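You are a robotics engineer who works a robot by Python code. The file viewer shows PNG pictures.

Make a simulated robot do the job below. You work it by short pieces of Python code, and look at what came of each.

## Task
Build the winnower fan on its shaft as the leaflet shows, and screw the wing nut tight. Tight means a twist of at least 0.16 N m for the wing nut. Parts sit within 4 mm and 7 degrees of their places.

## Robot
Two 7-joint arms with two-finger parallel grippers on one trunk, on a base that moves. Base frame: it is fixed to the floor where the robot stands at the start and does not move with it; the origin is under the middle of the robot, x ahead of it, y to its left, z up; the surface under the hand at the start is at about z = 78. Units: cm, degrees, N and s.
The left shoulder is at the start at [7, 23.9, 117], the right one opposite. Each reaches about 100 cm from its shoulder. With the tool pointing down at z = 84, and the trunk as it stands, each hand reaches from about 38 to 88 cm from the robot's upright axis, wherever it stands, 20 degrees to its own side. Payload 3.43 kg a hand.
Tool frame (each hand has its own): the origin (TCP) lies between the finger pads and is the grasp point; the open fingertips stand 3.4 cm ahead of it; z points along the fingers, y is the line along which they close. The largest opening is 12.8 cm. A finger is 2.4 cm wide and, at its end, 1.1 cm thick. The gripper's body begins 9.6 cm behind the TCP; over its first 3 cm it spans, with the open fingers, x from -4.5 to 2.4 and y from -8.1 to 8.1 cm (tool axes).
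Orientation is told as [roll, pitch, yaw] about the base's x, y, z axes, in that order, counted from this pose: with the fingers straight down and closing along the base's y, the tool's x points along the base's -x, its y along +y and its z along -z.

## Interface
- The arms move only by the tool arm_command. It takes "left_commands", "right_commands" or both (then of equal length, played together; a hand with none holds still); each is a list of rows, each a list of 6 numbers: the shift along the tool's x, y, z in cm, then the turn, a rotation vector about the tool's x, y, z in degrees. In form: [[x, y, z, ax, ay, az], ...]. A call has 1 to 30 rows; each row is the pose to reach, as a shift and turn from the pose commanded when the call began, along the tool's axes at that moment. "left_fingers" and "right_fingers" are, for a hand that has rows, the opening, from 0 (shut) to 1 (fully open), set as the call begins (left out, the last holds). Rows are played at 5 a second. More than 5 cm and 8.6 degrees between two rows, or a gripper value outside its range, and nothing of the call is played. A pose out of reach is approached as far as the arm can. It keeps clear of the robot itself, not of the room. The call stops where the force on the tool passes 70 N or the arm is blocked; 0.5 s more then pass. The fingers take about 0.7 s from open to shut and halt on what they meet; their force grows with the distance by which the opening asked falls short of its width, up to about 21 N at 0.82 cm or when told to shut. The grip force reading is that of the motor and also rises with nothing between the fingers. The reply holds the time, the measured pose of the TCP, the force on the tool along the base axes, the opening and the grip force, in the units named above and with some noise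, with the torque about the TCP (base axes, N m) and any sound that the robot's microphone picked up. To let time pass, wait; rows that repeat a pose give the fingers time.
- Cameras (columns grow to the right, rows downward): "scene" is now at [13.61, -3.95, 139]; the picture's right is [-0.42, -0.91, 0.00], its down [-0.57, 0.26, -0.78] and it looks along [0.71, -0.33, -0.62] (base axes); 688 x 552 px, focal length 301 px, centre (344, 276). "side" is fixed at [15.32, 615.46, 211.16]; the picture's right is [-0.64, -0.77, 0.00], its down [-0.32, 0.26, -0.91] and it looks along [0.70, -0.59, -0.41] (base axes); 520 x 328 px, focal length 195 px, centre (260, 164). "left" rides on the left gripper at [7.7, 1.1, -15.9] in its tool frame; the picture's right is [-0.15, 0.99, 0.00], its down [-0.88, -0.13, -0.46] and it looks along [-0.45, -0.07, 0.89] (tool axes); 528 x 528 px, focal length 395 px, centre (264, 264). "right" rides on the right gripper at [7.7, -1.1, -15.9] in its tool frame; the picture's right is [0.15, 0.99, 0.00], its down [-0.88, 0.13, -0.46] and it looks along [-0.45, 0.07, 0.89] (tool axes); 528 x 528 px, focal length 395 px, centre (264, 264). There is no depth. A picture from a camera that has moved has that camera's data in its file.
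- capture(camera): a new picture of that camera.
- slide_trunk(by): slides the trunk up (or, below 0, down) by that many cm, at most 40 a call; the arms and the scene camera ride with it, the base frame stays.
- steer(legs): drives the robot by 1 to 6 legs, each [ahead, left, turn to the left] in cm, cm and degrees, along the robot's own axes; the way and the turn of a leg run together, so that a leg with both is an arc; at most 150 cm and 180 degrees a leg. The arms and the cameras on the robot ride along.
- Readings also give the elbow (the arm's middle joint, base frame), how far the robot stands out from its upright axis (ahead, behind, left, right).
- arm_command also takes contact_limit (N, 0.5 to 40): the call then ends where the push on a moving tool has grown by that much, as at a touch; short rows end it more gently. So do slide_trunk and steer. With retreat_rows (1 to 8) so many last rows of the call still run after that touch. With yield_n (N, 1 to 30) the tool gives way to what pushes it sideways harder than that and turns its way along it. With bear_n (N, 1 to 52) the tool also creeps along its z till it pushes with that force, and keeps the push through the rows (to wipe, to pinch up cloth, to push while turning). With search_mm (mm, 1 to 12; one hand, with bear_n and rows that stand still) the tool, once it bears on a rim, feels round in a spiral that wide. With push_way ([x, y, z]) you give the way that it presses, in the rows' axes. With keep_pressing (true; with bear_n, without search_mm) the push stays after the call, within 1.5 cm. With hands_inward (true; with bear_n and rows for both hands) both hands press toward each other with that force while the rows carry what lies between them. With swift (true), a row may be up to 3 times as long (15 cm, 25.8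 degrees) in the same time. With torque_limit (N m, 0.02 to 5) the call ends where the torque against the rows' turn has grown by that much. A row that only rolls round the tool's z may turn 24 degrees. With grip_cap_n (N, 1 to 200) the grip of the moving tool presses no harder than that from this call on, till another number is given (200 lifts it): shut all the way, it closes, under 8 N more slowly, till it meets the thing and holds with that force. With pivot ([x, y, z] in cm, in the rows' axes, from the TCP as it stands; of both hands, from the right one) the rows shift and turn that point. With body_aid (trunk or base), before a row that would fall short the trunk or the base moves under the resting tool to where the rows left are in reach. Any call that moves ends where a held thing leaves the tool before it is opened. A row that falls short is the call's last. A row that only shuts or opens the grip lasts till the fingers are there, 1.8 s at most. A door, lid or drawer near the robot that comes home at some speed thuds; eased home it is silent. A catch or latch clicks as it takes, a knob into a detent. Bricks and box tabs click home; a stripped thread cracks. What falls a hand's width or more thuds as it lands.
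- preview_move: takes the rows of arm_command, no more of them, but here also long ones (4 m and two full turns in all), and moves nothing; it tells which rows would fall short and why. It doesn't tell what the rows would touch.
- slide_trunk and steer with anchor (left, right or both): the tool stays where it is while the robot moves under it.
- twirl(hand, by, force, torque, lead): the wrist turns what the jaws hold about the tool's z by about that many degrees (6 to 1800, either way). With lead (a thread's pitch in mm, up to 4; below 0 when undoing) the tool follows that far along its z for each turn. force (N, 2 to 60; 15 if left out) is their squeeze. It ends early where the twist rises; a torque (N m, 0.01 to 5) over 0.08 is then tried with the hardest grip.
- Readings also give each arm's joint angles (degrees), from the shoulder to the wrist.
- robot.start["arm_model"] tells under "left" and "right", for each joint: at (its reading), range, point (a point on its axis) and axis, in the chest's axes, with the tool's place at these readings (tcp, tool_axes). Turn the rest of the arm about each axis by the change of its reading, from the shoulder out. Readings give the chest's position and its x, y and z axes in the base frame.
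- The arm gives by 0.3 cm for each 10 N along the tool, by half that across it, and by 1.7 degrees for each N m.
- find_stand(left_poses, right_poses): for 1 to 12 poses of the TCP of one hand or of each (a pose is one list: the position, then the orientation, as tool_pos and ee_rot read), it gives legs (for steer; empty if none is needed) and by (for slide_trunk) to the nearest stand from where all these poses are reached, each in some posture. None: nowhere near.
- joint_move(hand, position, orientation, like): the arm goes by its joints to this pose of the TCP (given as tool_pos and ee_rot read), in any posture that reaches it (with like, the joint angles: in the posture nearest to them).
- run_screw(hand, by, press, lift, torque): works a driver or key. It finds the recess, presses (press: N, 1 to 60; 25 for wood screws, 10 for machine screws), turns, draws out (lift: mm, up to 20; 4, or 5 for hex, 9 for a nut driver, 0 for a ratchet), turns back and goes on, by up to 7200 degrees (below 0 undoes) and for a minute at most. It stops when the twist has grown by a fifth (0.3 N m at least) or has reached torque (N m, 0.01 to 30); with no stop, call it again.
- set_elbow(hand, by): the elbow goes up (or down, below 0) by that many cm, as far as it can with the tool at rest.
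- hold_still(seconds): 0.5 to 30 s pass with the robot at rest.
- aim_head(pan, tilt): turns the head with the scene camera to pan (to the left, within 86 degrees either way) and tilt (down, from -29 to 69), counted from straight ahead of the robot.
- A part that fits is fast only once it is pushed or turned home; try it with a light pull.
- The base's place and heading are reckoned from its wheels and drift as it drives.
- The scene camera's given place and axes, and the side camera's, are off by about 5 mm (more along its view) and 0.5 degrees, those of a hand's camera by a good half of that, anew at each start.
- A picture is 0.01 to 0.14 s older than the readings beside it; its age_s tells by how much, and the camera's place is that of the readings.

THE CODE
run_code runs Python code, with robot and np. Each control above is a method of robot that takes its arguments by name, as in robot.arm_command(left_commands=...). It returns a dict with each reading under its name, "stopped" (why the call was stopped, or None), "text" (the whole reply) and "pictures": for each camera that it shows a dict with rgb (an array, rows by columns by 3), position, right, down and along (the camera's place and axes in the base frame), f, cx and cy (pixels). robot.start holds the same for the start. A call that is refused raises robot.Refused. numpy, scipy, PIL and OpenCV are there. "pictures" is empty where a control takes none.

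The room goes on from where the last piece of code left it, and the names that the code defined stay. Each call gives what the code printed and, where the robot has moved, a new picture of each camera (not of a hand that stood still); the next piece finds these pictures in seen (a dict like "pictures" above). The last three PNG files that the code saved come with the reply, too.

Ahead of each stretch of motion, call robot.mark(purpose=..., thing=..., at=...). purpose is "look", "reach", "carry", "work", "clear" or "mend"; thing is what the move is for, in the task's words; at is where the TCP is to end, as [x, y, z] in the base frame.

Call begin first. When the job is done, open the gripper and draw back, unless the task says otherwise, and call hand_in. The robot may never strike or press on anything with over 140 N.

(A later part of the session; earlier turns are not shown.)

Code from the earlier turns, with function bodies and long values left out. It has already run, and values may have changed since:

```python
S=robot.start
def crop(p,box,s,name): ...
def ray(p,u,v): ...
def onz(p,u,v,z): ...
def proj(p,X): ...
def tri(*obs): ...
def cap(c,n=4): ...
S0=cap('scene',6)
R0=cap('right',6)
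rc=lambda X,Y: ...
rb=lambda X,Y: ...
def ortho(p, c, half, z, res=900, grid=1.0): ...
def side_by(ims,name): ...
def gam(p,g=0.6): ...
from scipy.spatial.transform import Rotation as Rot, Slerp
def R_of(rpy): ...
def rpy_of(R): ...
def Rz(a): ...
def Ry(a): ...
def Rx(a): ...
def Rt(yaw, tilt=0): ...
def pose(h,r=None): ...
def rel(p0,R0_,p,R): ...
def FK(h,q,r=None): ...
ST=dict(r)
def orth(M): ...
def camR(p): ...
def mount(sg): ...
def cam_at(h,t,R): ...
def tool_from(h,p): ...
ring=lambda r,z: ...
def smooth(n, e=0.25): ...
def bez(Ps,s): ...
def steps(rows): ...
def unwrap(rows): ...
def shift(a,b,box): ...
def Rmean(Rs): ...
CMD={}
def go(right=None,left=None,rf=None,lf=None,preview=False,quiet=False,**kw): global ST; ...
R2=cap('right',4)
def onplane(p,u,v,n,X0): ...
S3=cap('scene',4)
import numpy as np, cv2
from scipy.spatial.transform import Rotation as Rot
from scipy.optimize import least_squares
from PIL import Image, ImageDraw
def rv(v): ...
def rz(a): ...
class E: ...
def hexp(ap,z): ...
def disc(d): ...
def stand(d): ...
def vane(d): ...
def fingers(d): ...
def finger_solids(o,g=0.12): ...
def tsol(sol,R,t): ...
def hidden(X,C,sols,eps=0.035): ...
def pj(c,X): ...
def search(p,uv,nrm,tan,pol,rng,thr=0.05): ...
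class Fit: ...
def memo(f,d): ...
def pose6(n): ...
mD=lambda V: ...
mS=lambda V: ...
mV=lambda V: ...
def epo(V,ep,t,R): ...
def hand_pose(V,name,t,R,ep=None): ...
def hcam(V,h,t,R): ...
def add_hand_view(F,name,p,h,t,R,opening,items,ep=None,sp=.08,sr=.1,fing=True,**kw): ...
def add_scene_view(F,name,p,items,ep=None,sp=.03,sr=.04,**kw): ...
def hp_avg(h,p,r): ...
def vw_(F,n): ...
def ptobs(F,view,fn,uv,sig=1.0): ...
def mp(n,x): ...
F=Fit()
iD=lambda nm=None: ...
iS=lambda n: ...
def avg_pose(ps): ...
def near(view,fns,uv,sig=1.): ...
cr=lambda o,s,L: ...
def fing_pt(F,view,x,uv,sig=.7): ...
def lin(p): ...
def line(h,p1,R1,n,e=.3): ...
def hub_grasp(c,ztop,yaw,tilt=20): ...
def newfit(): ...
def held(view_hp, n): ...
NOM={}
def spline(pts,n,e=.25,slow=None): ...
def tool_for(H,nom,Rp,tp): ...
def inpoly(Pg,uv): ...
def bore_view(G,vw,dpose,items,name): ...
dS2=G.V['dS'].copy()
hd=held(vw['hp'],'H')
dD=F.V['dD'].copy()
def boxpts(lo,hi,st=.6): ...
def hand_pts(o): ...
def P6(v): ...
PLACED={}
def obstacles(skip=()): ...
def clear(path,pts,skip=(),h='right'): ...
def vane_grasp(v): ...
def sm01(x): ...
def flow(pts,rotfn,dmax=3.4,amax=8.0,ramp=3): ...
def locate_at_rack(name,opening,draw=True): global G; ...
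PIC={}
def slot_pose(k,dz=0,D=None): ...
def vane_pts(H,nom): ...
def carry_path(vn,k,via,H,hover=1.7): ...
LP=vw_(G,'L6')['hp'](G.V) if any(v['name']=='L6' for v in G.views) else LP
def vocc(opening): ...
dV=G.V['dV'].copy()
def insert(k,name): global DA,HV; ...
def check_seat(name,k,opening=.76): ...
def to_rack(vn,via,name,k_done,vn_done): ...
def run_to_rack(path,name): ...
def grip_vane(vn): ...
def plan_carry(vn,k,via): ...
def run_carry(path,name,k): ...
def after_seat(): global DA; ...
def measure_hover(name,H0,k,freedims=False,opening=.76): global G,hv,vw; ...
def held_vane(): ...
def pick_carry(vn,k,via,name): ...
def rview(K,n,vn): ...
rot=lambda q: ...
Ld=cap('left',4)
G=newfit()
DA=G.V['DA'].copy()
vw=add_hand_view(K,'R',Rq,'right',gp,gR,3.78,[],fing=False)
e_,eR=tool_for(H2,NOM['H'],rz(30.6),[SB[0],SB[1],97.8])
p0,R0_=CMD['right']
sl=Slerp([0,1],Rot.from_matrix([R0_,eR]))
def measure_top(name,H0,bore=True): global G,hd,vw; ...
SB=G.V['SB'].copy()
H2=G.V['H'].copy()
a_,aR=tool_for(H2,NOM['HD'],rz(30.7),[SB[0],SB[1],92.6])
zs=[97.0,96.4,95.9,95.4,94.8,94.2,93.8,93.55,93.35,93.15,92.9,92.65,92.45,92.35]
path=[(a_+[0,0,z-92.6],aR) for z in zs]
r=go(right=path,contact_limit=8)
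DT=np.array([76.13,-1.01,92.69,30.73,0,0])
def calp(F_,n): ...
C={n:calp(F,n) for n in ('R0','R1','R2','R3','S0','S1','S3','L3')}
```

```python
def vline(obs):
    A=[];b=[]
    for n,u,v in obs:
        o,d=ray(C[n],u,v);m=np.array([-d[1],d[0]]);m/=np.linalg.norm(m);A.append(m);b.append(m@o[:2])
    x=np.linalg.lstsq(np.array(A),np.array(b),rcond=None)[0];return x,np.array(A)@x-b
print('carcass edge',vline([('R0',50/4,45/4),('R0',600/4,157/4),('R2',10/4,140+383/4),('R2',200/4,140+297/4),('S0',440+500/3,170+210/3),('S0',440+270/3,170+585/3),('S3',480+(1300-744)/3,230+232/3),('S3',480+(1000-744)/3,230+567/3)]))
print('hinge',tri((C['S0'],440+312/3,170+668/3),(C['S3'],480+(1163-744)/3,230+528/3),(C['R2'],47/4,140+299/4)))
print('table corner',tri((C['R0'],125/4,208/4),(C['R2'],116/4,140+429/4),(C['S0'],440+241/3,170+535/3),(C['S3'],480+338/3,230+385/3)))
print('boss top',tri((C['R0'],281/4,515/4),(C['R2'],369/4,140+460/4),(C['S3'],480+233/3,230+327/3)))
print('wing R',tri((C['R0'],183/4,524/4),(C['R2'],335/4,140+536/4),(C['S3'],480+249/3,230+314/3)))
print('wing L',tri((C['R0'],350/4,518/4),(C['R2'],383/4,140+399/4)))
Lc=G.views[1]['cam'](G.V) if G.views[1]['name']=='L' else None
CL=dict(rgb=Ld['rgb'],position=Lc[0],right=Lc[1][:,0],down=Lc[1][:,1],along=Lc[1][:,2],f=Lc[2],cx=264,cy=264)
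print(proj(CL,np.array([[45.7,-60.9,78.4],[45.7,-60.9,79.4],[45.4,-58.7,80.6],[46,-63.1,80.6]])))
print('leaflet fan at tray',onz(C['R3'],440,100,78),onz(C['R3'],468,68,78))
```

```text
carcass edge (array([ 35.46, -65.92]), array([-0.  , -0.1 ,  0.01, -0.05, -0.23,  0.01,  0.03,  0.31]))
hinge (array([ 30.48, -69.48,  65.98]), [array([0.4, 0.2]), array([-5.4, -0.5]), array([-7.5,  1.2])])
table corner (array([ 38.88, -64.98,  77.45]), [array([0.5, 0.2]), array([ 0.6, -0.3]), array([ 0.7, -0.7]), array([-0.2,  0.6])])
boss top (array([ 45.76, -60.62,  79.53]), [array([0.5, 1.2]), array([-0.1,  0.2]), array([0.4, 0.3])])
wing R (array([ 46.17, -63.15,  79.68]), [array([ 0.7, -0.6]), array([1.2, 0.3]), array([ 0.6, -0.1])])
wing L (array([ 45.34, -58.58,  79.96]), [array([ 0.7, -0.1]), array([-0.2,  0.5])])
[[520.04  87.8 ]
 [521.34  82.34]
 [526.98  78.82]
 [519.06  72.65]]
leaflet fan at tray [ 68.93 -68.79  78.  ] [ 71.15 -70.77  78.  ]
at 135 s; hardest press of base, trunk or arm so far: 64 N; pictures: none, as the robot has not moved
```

```python
NUT=np.array([45.75,-60.68,78.4])
wn=np.array([np.sin(np.radians(10.4)),np.cos(np.radians(10.4))]);wt=np.array([wn[1],-wn[0]]);W0=np.array([35.46,-65.92])
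def fridge_dist(X):
    a=(X[:,:2]-W0)@wt+6.0;b=(X[:,:2]-W0)@wn   # a<0: in front of the door
    return np.where(a>0,b,np.hypot(a,np.maximum(b,0)))
rng_=np.array(S['arm_model']['right']['range'])
def IK(t,R,q0,ez=None):
    def f(q):
        p,Q,pts=FK('right',q);r_=[*(p-t),*(Rot.from_matrix(Q@R.T).as_rotvec(degrees=True)*.5)]
        return np.r_[r_,(pts[3][2]-ez)*.3 if ez is not None else 0,1e-3*(q-q0)]
    return least_squares(f,np.clip(q0,rng_[:,0]+.1,rng_[:,1]-.1),bounds=(rng_[:,0],rng_[:,1])).x
def arm_clear(q):
    p,Q,pts=FK('right',q);ax=(pts[5]-pts[4]);ax/=np.linalg.norm(ax);s=np.linspace(0,33,34);X=pts[5]-s[:,None]*ax
    d=fridge_dist(X);return np.round(d[[0,5,10,15,20,25,30]],1),pts[3]
q0=np.array([69.4,93.3,-81.4,101,-98.3,59,-60])
for lean in (0,5,8):
    for ez in (117,125,132):
        R=Rt(-100.4,-lean);t=NUT+[0,0,.3]-3.4*R[:,2];q=IK(t,R,q0,ez);print(lean,ez,*arm_clear(q),q)
print(ST['right_joint angles'],ST['right_elbow'])
# check the forearm radius on the earlier touch
p,Q,pts=FK('left',[93.2,11.6,-81.5,67.6,-64.8,98.1,-86.0]);ax=pts[5]-pts[4];ax/=np.linalg.norm(ax);X=pts[5]-np.linspace(0,33,34)[:,None]*ax;d=np.linalg.norm(X[:,:2]-[78.1,28.5],axis=1);print(d.min(),d.argmin())
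```

```text
0 117 [ 7.   6.7  6.4  6.1  6.9 10.  14. ] [ 14.66 -53.69 117.  ] [ 79.83  96.94 -99.62  90.66 -88.81  70.27 -86.4 ]
0 125 [ 7.   7.   6.9  6.9  6.9  8.4 11.2] [ 19.08 -52.95 124.99] [  1.3  103.14 -38.8   90.66 -73.92  53.51 -89.27]
0 132 [ 7.   7.7  8.5  9.2  9.9 10.6 11.4] [ 27.58 -49.62 131.99] [ -27.66  117.41  -32.73   90.66  -45.64   34.93 -104.61]
5 117 [ 9.4  8.7  8.1  7.4  7.6 10.2 13.9] [ 14.69 -53.69 117.  ] [ 79.75  96.9  -99.57  94.61 -95.46  70.98 -80.42]
5 125 [ 9.4  9.   8.6  8.2  7.8  8.8 11.2] [ 19.01 -52.95 124.99] [  1.91 103.08 -38.33  94.61 -83.12  54.23 -80.65]
5 132 [ 9.4  9.7 10.  10.3 10.6 10.9 11.4] [ 26.85 -49.82 131.99] [-25.44 116.7  -31.5   94.61 -62.13  34.92 -89.2 ]
8 117 [10.8  9.9  9.1  8.2  8.1 10.3 13.8] [ 14.83 -53.69 117.  ] [ 79.33  96.72 -99.37  96.8  -99.32  71.64 -76.91]
8 125 [10.8 10.2  9.6  9.   8.4  9.  11.2] [ 19.14 -52.95 124.99] [  1.22 103.06 -37.32  96.8  -88.28  54.99 -75.68]
8 132 [10.8 10.9 11.  11.1 11.2 11.3 11.6] [ 26.76 -49.84 131.99] [-25.08 116.56 -30.57  96.8  -70.87  35.5  -80.7 ]
[83.7, 33.4, -78.1, 107.8, -111.6, 93.2, 70.4] [53.71, -31.96, 113.52]
4.498392109608939 11
at 135 s; hardest press of base, trunk or arm so far: 64 N; pictures: none, as the robot has not moved
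```

```python
YN=-83.;RN=Rt(YN,-6)
gpN=NUT+[0,0,.32]-3.4*RN[:,2];pre=gpN+[0,0,4.2]
p0,R0_=CMD['right'];p0=p0+[0,0,.15];y0=rpy_of(R0_)[2];t0=20.1
sl=Slerp([0,1],Rot.from_matrix([R0_@Rt(y0,t0).T,np.eye(3)]))
y0=y0 if y0<0 else y0-360
rot=lambda q:sl(float(sm01((q-.08)/.7))).as_matrix()@Rt(y0+(YN-y0)*sm01((q-.08)/.7),t0+(-6-t0)*sm01((q-.08)/.6))
path=[(p0,R0_)]+flow([p0,p0-4*R0_[:,2],p0+[-5,-6,5],[58,-30,98],[47.5,-54,91],pre],rot,ramp=4)
ob0=obstacles
def obstacles(skip=()):
    O=ob0(skip);O['top']=tsol(disc(dD).sol,*P6(DT));return O
print(len(path),y0);clear(path,hand_pts(4.8))
q=np.array(ST['right_joint angles'])
for p,R in path[-10:]:
    q=IK(p,R,q,116.5);print(p,arm_clear(q)[0].min(),round(fridge_dist(hand_pts(4.8)@R.T+p).min(),1))
pv=robot.preview_move(right_commands=unwrap([rel(*CMD['right'],*q) for q in path]))['text'];print(pv)
```

```text
27 -179.22766621458467
0.0top 0.3top 0.5top 0.6top 1.6sta 2.4sta 3.4top 4.9top 4.8top 5.9V10 9.2V10 12.2V10 14.1V10 16.2V10 17.6V10 17.6V00 17.2V00 19.7V00 22.2V00 24.4V00 26.2V00 28.7V00 31.6V00 34.1V00 35.8V00 37.0V00 37.6V00
[ 52.93 -40.75  95.58] 10.8 23.3
[ 51.58 -43.73  94.76] 11.0 19.5
[ 50.29 -46.71  93.85] 11.6 15.9
[ 49.07 -49.68  92.82] 11.5 12.7
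[ 47.96 -52.64  91.63] 10.8 9.6
[ 47.02 -55.52  90.16] 9.9 6.6
[ 46.39 -57.63  88.67] 9.2 4.4
[ 46.   -59.08  87.45] 8.3 2.9
[ 45.79 -59.97  86.64] 7.8 2.0
[ 45.71 -60.33  86.3 ] 7.6 1.6
every row is in reach
at 135 s; hardest press of base, trunk or arm so far: 64 N; pictures: scene, side
```

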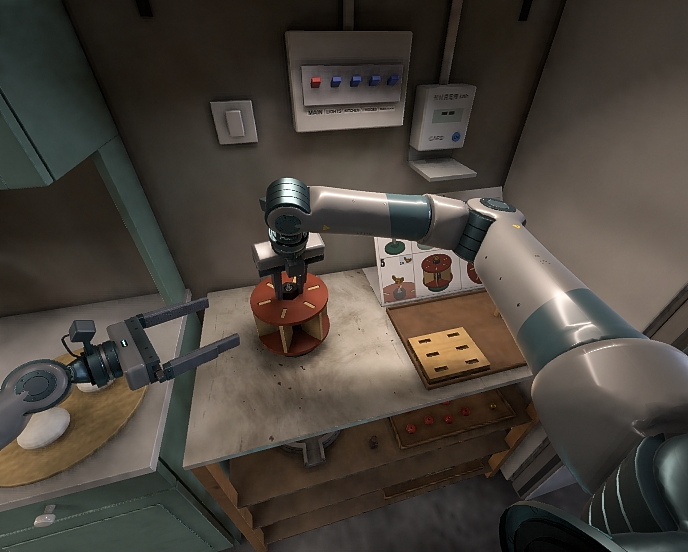

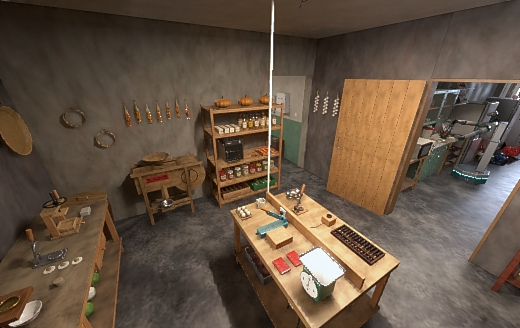

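```python
YN=-88.;RN=Rt(YN,-6)
gpN=NUT+[0,0,.32]-3.4*RN[:,2];pre=gpN+[0.1,1.0,4.2]
rot=lambda q:sl(float(sm01((q-.08)/.7))).as_matrix()@Rt(y0+(YN-y0)*sm01((q-.08)/.7),t0+(-6-t0)*sm01((q-.08)/.6))
path=[(p0,R0_)]+flow([p0,p0-4*R0_[:,2],p0+[-5,-6,5],[58,-30,98],[47.5,-53.5,91],pre],rot,ramp=4)
robot.mark(purpose='reach',thing='wing nut',at=list(map(float,gpN)))
r=go(right=path,rf=4.8);print(ST['right_elbow'],ST['right_joint angles'],ST['stands out'],arm_clear(ST['right_joint angles']))
Rn=cap('right',5);Ln=cap('left',4);Sn=cap('scene',3);STn=dict(ST)
crop(gam(Rn,.8),(200,170,320,290),8,'a.png');crop(gam(Ln,.7),(225,95,325,175),10,'b.png');crop(gam(Ln,.8),(480,30,528,100),12,'c.png')
```

```text
right t 141.3 pos [ 45.72 -59.41  86.36] err [-0.12 -0.09  0.06] [-0.11  0.39 -0.04] F [0.0, 0.1, 0.6] T [-0.04, 0.02, -0.02] grip 4.79 0.1 stop None
    {"right joints allow a turn about the tool's z of": [260.0, -80.0], 'stops so far': 1}
[13.11, -53.73, 118.6] [69.3, 99.8, -83.7, 100.3, -95.4, 75.6, -89.9] [69.9, 29.9, 61.1, 75.7] (array([10.7,  9.8,  8.9,  8. ,  8.6, 11.5, 15.3]), array([ 12.77, -53.79, 118.45]))
at 141 s; hardest press of base, trunk or arm so far: 64 N; pictures: scene, right, side, a.png, b.png, c.png
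```

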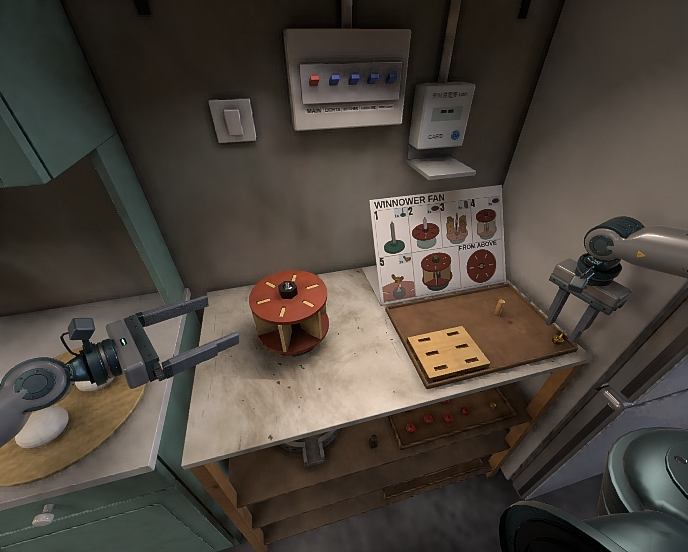

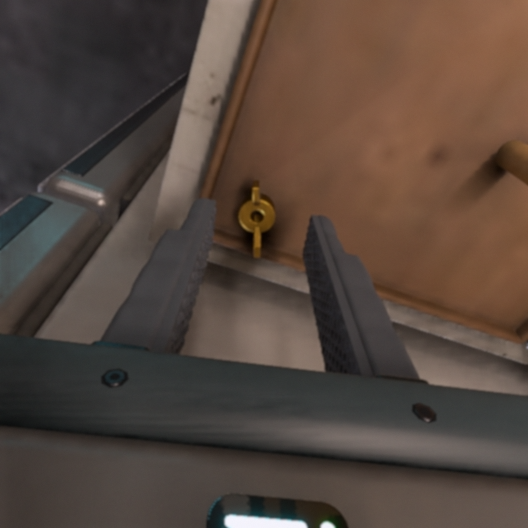

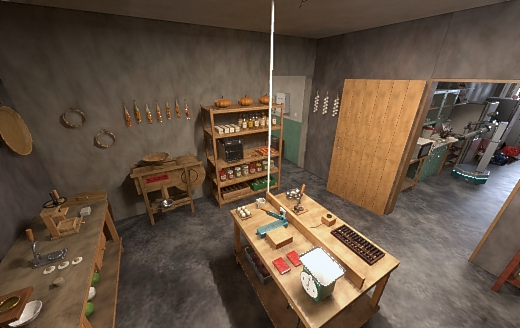

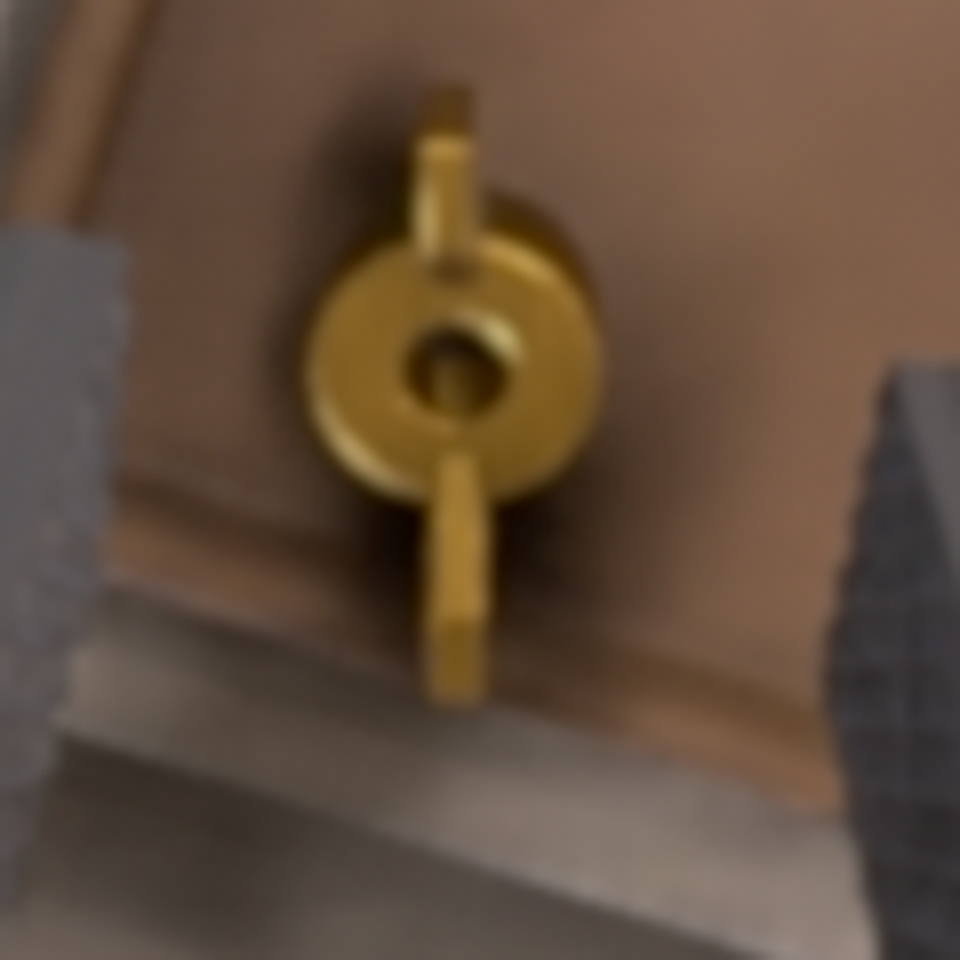

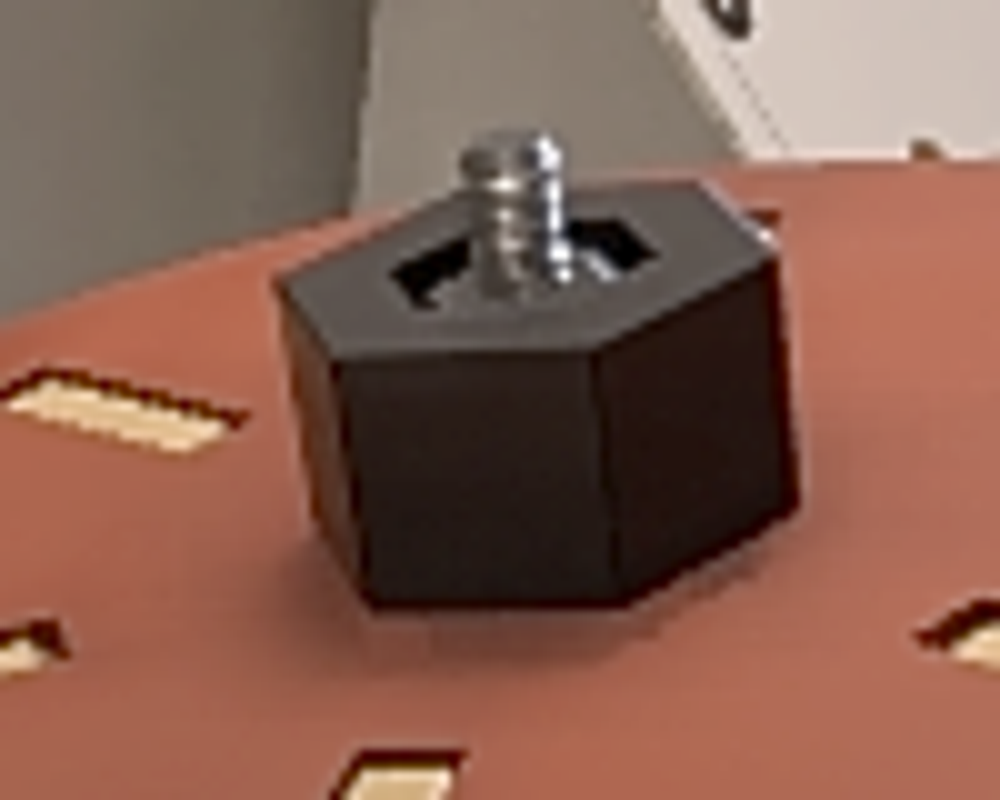

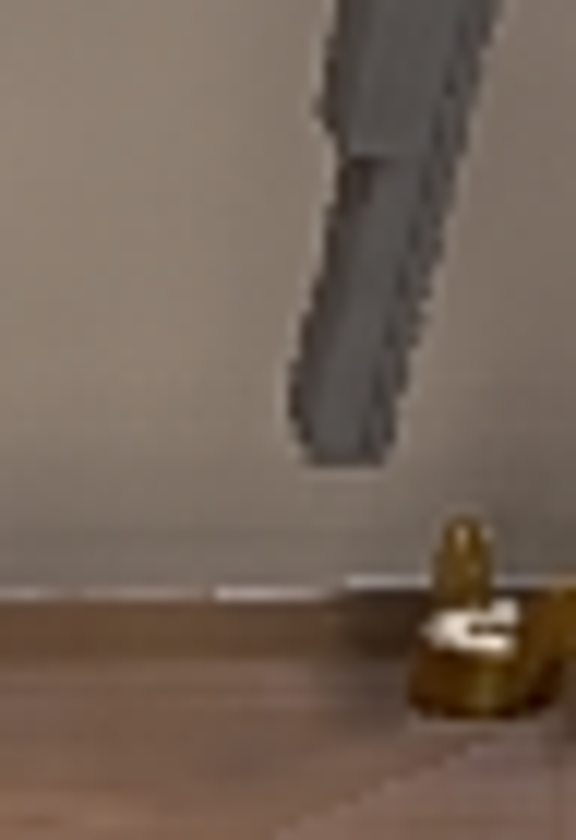

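```python
def nut(d):
    rb,hb,rh,wt,wr,wz=d;e=E()
    e.circ(rb,hb,48,'nt');e.circ(rb,0,48,'nb');e.circ(rh,hb,16,'nh')
    for sg in (-1,1):
        for y in (-wt/2,wt/2): e.seg([sg*1.15,y,hb+(wz-hb)*.35],[sg*wr,y,wz],6,'nw',0,.1)
        e.box([min(sg*.6,sg*1.9),-wt/2-.12,hb*.6],[max(sg*.6,sg*1.9),wt/2+.12,hb+.3]) if False else None
    e.prism(rb-.01,0,hb,32);e=e.done()
    keep=~(np.isin(e.name,['nt','nb'])&(np.abs(e.P[:,1])<.5*1.0))
    e.name=np.where(keep,e.name,'no');return e
mN=lambda V:memo(nut,V['dN'])
K=newfit();K.add('dN',[1.17,1.1,.38,.45,2.0,2.1],[.1,.15,.05,.05,0,0]);K.add('N',[45.75,-60.68,78.4,100.3,0,0],[.5,.5,.04,5,0,0])
a=hp_avg('right',Rn,STn)
vw=add_hand_view(K,'R',Rn,'right',(2*a[0]+CMD['right'][0])/3,Rmean([a[1],a[1],CMD['right'][1]]),4.8,[(mN,pose6('N'),['nt','nb','nh','nw'])],fing=False,sp=.06,sr=.08)
for n in ('R0','R2'):
    v=vw_(F,n);add_hand_view(K,n,v['p'],'right',*v['hp'](F.V),12.8,[(mN,pose6('N'),['nt','nb','nw'])],fing=False,sp=.04,sr=.05)['occ']=None
add_hand_view(K,'L',Ln,'left',*LP,12.8,[(mN,pose6('N'),['nb'])],fing=False,sp=.03,sr=.04)
for v in K.views:v['m']=[(np.zeros(0,int),)*4]
top=mp('N',lambda V:[0,0,V['dN'][1]])
ptobs(K,'R',top,(200+456/8,170+370/8),.5);ptobs(K,'R0',top,(281/4,515/4),.7);ptobs(K,'R2',top,(369/4,140+460/4),.7);K.solve(3);print(K.V['N'],K.V['dN'])
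K.run((2,1.5,1.5));K.report(['N','dN','nR'])
side_by([K.draw('R',(220,175,295,265),600),K.draw('R0',(40,105,100,150),500),K.draw('R2',(70,230,115,285),400)],'a.png')
c=vw['cam'](K.V);CR=dict(rgb=gam(Rn,.8)['rgb'],position=c[0],right=c[1][:,0],down=c[1][:,1],along=c[1][:,2],f=c[2],cx=264,cy=264)
ortho(CR,(45.5,-61.5),6,79.1,700).save('b.png')
```

```text
[ 45.67 -60.73  78.4  100.3    0.     0.  ] [1.17 1.06 0.38 0.45 2.   2.1 ]
N [ 45.686 -60.731  78.398 101.68    0.      0.   ] +- [0.03 0.04 0.04 0.26 0.   0.  ]
dN [1.108 1.073 0.409 0.392 2.    2.1  ] +- [0.01 0.04 0.01 0.01 0.   0.  ]
nR [ 0.056  0.079 -0.019  0.02  -0.015  0.015] +- [0.03 0.04 0.05 0.08 0.08 0.08]
R:89/0.34 R0:77/0.39 R2:76/0.41 L:14/0.25
at 141 s; hardest press of base, trunk or arm so far: 64 N; pictures: a.png, b.png
```

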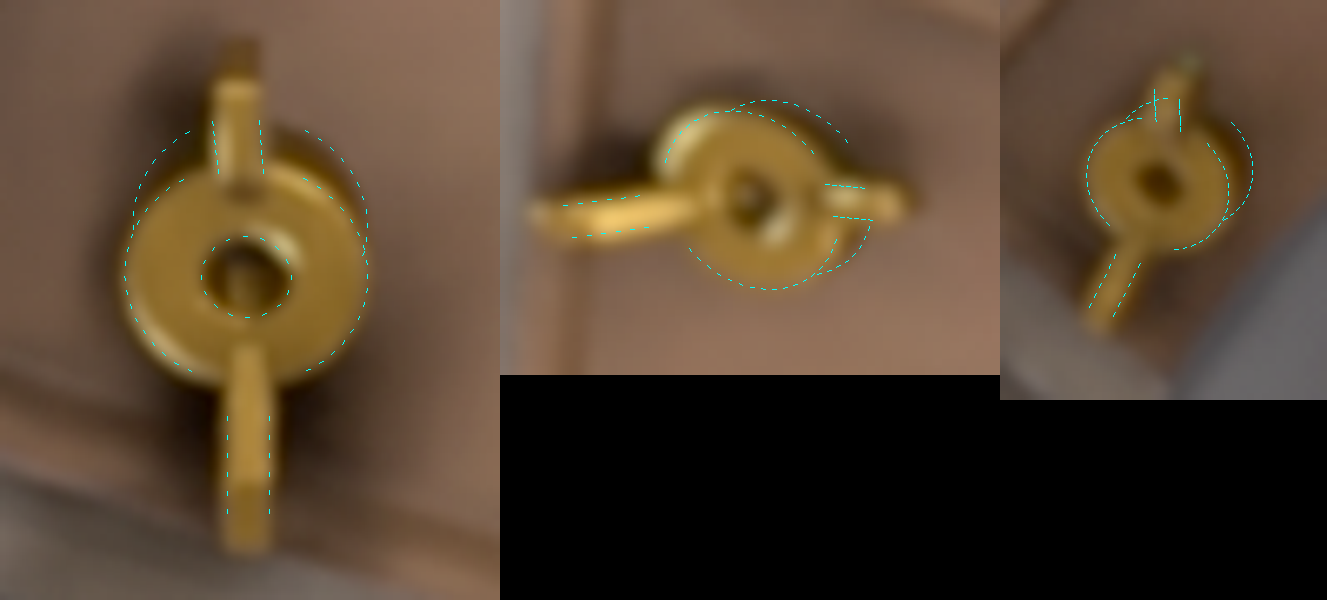

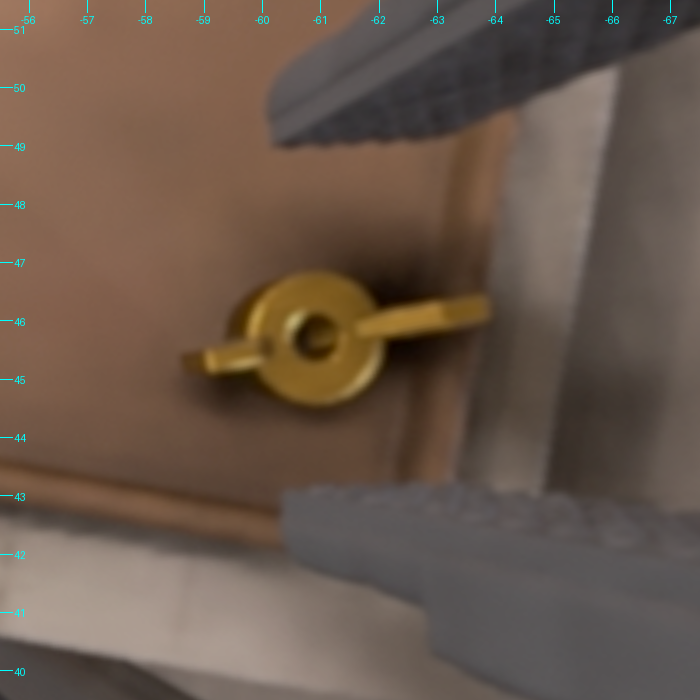

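```python
CMD['right']=vw['hp'](K.V);NV=K.V['N'].copy();dN=K.V['dN'].copy()
gpN=NV[:3]+[0,0,.29]-3.4*RN[:,2];p0,R0_=CMD['right']
path=[(p0+(gpN+[.06,0,3.2]-p0)*.4,RN),(gpN+[.06,0,3.2],RN),(gpN+[.06,0,2.4],RN),(gpN+[.06,0,1.6],RN),(gpN+[.06,0,.9],RN),(gpN+[.06,0,.35],RN),(gpN+[.04,0,0],RN)]
r=go(right=path,rf=3.05,contact_limit=5)
if not r['stopped']:
    r=go(right=[(gpN,RN)],rf=0)
print(ST['right_elbow'],ST['stands out'],arm_clear(ST['right_joint angles']))
Rg=cap('right',5);crop(gam(Rg,.8),(200,150,320,290),7,'a.png')
```

```text
right t 143.7 pos [ 45.71 -60.41  82.08] err [-0.   -0.03  0.01] [-0.2   0.09 -0.01] F [0.4, 0.1, -0.6] T [0.01, 0.02, -0.01] grip 3.09 0.1 stop None
    {"right joints allow a turn about the tool's z of": [260.0, -80.0], 'stops so far': 1}
right t 144.3 pos [ 45.68 -60.37  82.06] err [ 0.01  0.01 -0.01] [ 0. -0. -0.] F [1.6, -1.0, 1.5] T [0.02, 0.01, 0.01] grip 2.09 20.5 stop None
    {"right joints allow a turn about the tool's z of": [260.0, -80.0], 'stops so far': 1}
[14.07, -54.22, 118.26] [69.9, 29.9, 61.1, 76.7] (array([ 9.8,  9. ,  8.3,  7.5,  8. , 10.8, 14.5]), array([ 13.83, -53.89, 118.02]))
at 144 s; hardest press of base, trunk or arm so far: 64 N; pictures: scene, right, side, a.png
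```

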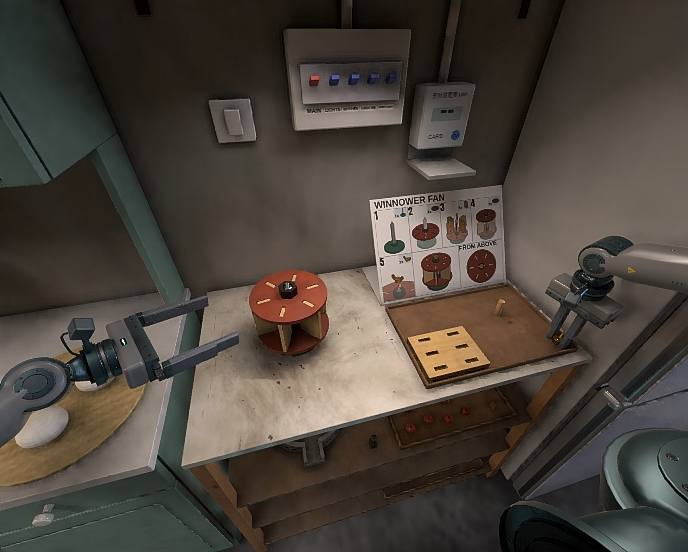

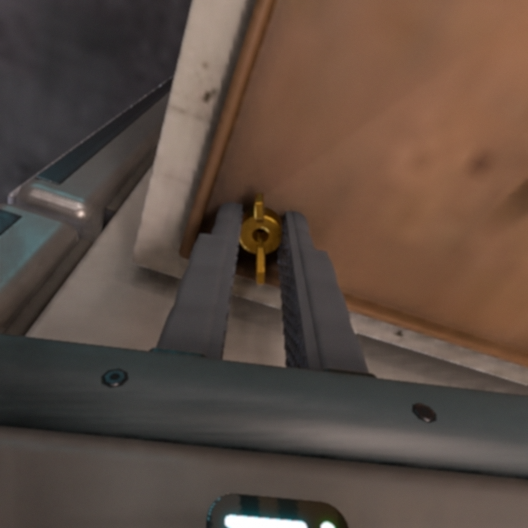

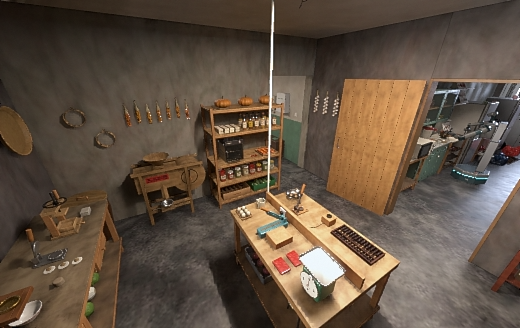

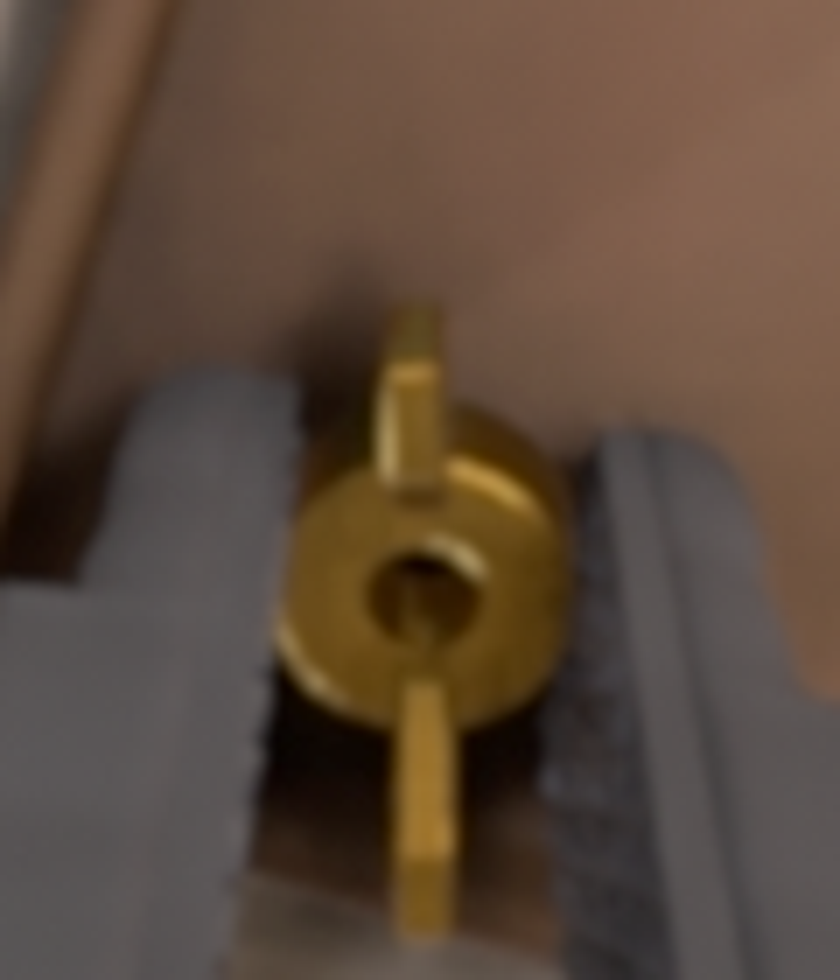

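```python
K=newfit();K.add('dN',dN,0);NOM['H']=RN.T@rz(NV[3]);NOM['HN']=NOM['H'].copy();K.add('H',[*(RN.T@(NV[:3]-gpN)),0,0,0],[.2,.1,.06,.5,.5,2])
vw=add_hand_view(K,'R',Rg,'right',gpN,RN,2.09,[],fing=False,sp=1e-3,sr=1e-3);vw['items']=[(mN,held(vw['hp'],'H'),['nt','nh','nw'])];vw['occ']=lambda V:tsol(finger_solids(2.09,.1),RN,gpN)
print(K.V['H']);K.run((3,2,1.5,1.5));K.report(['H']);HN=K.V['H'].copy();K.draw('R',(220,185,300,290),600).save('a.png')
STUD=np.array([76.14,-0.99,96.0])
YS=-5.
Rn_nut=lambda yaw:rz(NV[3]+yaw-YN)
Hs=HN.copy();Hs[3:]=0
e_,eR=tool_for(Hs,NOM['HN'],Rn_nut(YS),STUD+[0,0,.7]);print(e_,rpy_of(eR))
p0,R0_=CMD['right'];off=np.array([0,0,3.7])
rot=lambda q:Rt(YN+(YS-YN)*sm01((q-.2)/.72),-6)
path=flow([p0,p0+[0,.1,1.6],p0+[1,4,6],np.array([57,-34,95.5])+off,np.array([71.5,-7.5,98.3])+off,e_],rot,ramp=4)
print(len(path));clear(path,np.vstack([hand_pts(2.1),boxpts([-2.4,-1.1,1.4],[2.4,1.1,3.75])]))
pv=robot.preview_move(right_commands=unwrap([rel(*CMD['right'],*q) for q in path]))['text'];print(pv)
assert 'every row' in pv
robot.mark(purpose='carry',thing='wing nut',at=list(map(float,e_)))
r=go(right=path);print(ST['right_elbow'],ST['right_joint angles'])
```

```text
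[ 0.03 -0.    3.69  0.    0.    0.  ]
H [ 0.04  -0.017  3.697 -0.179  0.091 -0.253] +- [0.03 0.01 0.05 0.4  0.47 0.26]
R:62/0.30
[ 75.8   -0.94 100.38] [ 0. -6. -5.]
26
37.8V00 37.8V00 36.8V00 34.9V00 32.4V00 29.8V00 27.1V00 25.3V00 24.5V00 22.2V10 19.8V10 17.4V10 16.5V10 16.1V00 13.9V00 11.4V10 9.4V10 7.1V10 5.5top 5.2top 4.3top 3.2top 1.8sta 1.2sta 0.8sta 0.6sta
every row is in reach
right t 150.7 pos [ 75.58  -1.06 100.51] err [-0.22 -0.12  0.13] [ 0.08 -0.21  0.01] F [0.4, -1.2, -1.1] T [-0.02, 0.03, 0.01] grip 2.09 21.2 stop None
    {"right joints allow a turn about the tool's z of": [280.0, -60.0], 'stops so far': 1}
[55.24, -29.6, 117.75] [89.8, 29.5, -79.2, 94.5, -95.3, 98.3, -111.1]
at 151 s; hardest press of base, trunk or arm so far: 64 N; pictures: scene, right, side, a.png
```

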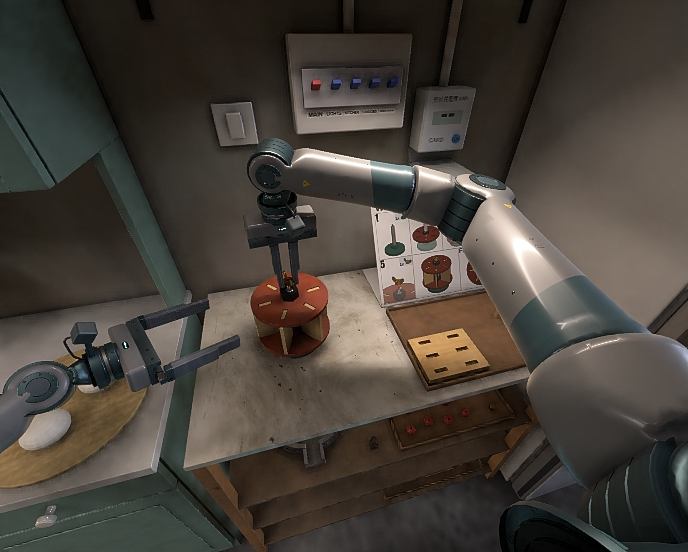

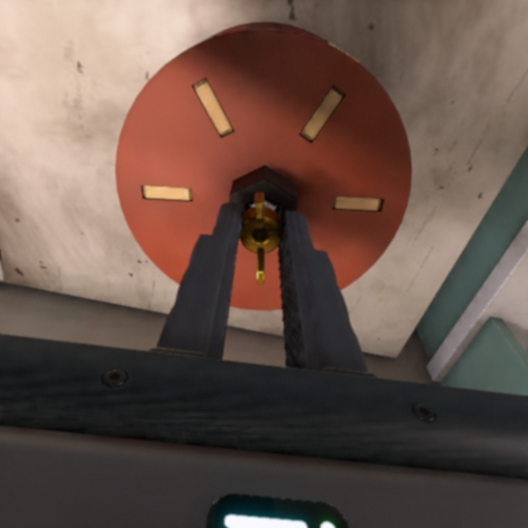

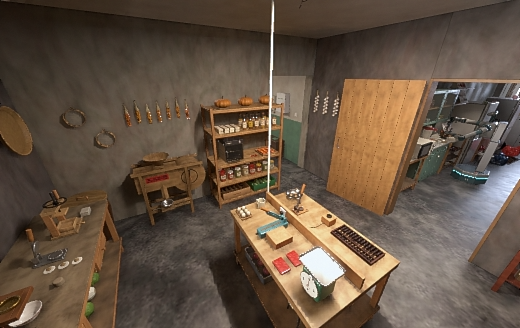

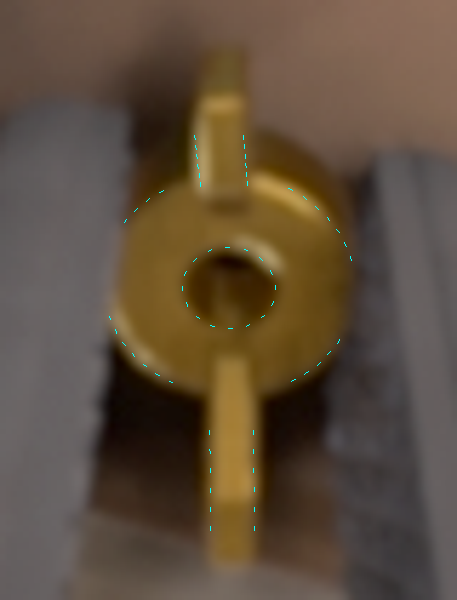

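```python
def measure_nut(name,opening=2.09,heldn=True):
    global G,vw,hn,v2
    pr_,pl_=cap('right',5),cap('left',5);PIC['R'+name]=pr_;PIC['L'+name]=pl_
    G=newfit();G.add('dN',dN,0);G.add('DT',DT,[.04,.04,.02,1.5,.15,.15]);NOM['H']=NOM['HN'];G.add('H',HN,[.05,.03,.05,.5,1,1.5])
    a=hp_avg('right',pr_,ST)
    vw=add_hand_view(G,'R',pr_,'right',(2*a[0]+CMD['right'][0])/3,Rmean([a[1],a[1],CMD['right'][1]]),opening,[(mD,pose6('DT'),['rim','slot','hub'])],fing=False);hn=held(vw['hp'],'H')
    if heldn: vw['items'].append((mN,hn,['nt','nh','nw']))
    vw['occ']=lambda V:tsol(finger_solids(opening,.1),*vw['hp'](V)[::-1])
    v2=add_hand_view(G,'L',pl_,'left',*LP,12.8,[(mD,pose6('DT'),['rim','rimb','slot','hub','hubb','hubv'])]+([(mN,hn,['nt','nb'])] if heldn else []),fing=False,sp=.03,sr=.05)
    o2=v2['occ'];v2['occ']=lambda V:o2(V)+tsol(finger_solids(opening,.1),*vw['hp'](V)[::-1])
    G.run((4,3,2,1.5,1.5));G.report(['H','DT','nR','nL'])
    R,t=hn(G.V);print('nut bottom',t,'off disc centre',t[:2]-G.V['DT'][:2],'above hub',t[2]-G.V['DT'][2]-dD[6],Rot.from_matrix(R).as_euler('xyz',degrees=True))
    side_by([G.draw('R',(210,155,315,295),700),G.draw('L',(225,65,325,165),700)],'a.png')
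measure_nut('n1')
side_by([Image.fromarray(gam(p,.7)['rgb']).crop((220,180,300,295)).resize((480,690),Image.BICUBIC) for p in (Rg,PIC['Rn1'])],'b.png')
```

```text
H [ 0.042 -0.011  3.712 -0.522  0.678 -1.174] +- [0.02 0.01 0.04 0.41 0.78 0.36]
DT [76.152 -1.029 92.703 30.494  0.003  0.077] +- [0.03 0.03 0.02 0.11 0.06 0.06]
nR [-0.12  -0.041 -0.032  0.044  0.002 -0.04 ] +- [0.03 0.03 0.02 0.08 0.08 0.09]
nL [ 0.004  0.016 -0.025  0.011  0.003  0.018] +- [0.02 0.03 0.02 0.04 0.05 0.05]
R:221/0.40 L:255/0.37
nut bottom [75.9  -1.11 96.73] off disc centre [-0.25 -0.08] above hub 1.8048381247122731 [  -0.64   -0.46 -174.16]
at 151 s; hardest press of base, trunk or arm so far: 64 N; pictures: a.png, b.png
```

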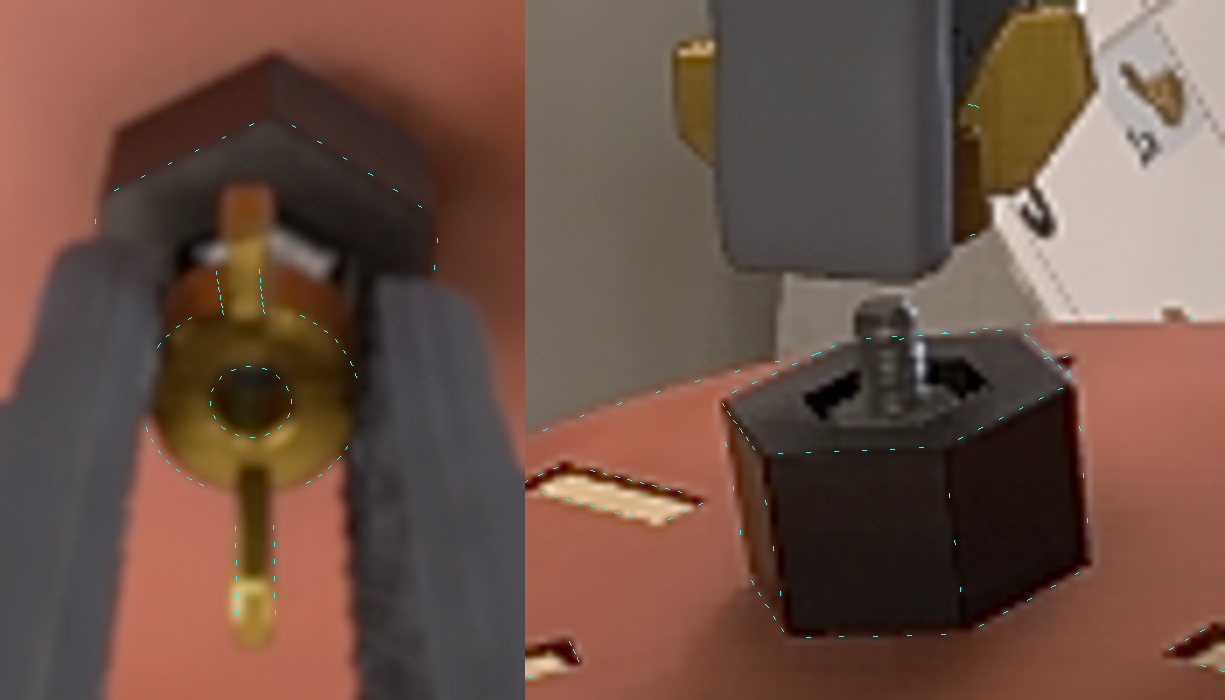

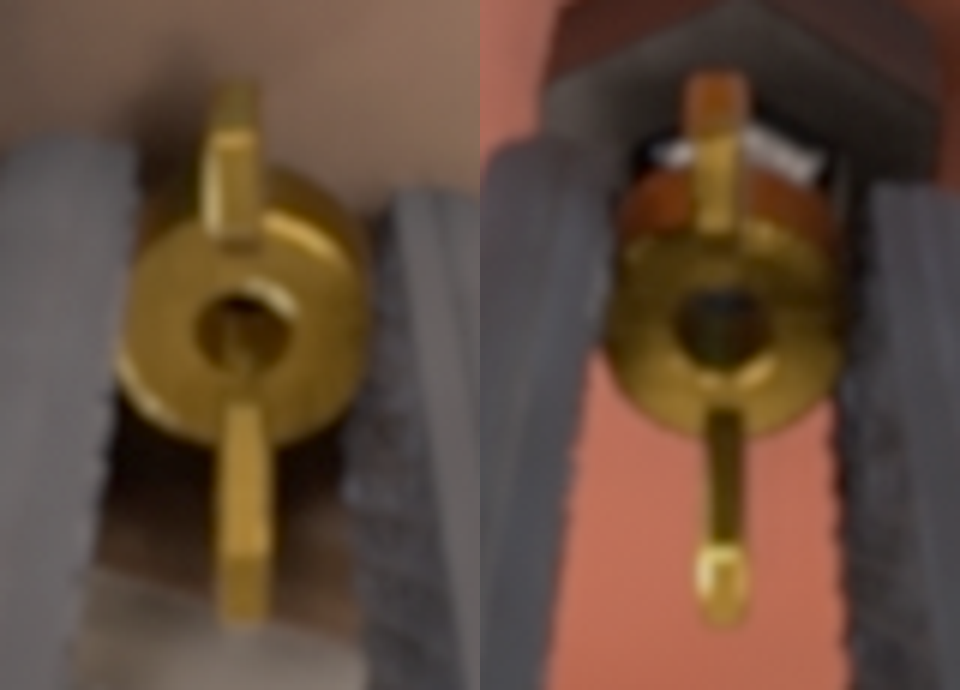

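```python
DT=G.V['DT'].copy();CMD['right']=vw['hp'](G.V);HN[:3]=G.V['H'][:3];Hs=HN.copy();Hs[3:]=0
AX=np.array([DT[0]+.015,DT[1]+.03,0]);HUBZ=DT[2]+dD[6]
def nut_tool(zb,yaw,lean=-6):
    R=Rt(yaw,lean);return AX+[0,0,zb]-R@Hs[:3],R
path=[nut_tool(z,YS) for z in (96.55,96.35,96.2,96.05,95.9,95.75,95.6)]
robot.mark(purpose='carry',thing='wing nut',at=list(map(float,nut_tool(95.9,YS)[0])))
r=go(right=path,contact_limit=4);print(r['text'][-300:])
if r['stopped']: CMD['right']=pose('right')
measure_nut('n2')
```

```text
right t 152.3 pos [75.91 -0.8  99.61] err [0.09 0.16 0.31] [-0.4  -0.06 -0.04] F [0.6, -1.7, 3.1] T [-0.09, -0.03, 0.0] grip 2.09 21.0 stop None
    {"right joints allow a turn about the tool's z of": [280.0, -60.0], 'stops so far': 1}
8.5]
robot x, y, heading: [9.94, 13.15, -0.3]
stands out: [69.9, 29.9, 61.2, 49.4]
chest position: [10.26, 12.9, 117.49]
chest axes: [[1.0, -0.0032, -0.0042], [0.0032, 1.0, -0.0003], [0.0042, 0.0003, 1.0]]
head pan, tilt: [-24.7, 38.3]
hardest press of base, trunk or arm so far: 64 N
stops so far: 1
H [0.049 0.014 3.698 0.29  0.117 1.16 ] +- [0.02 0.01 0.04 0.4  0.82 0.27]
DT [76.164 -1.03  92.705 30.426  0.012  0.105] +- [0.03 0.03 0.02 0.11 0.06 0.06]
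nR [-0.062 -0.037  0.047  0.035 -0.013 -0.029] +- [0.03 0.03 0.02 0.08 0.08 0.09]
nL [ 0.002  0.006 -0.01  -0.002  0.005  0.01 ] +- [0.02 0.03 0.02 0.04 0.05 0.05]
R:223/0.44 L:251/0.38
nut bottom [76.17 -0.98 95.89] off disc centre [0.01 0.05] above hub 0.9638222444281266 [   0.34   -0.1  -176.56]
at 152 s; hardest press of base, trunk or arm so far: 64 N; pictures: scene, right, side, a.png
```

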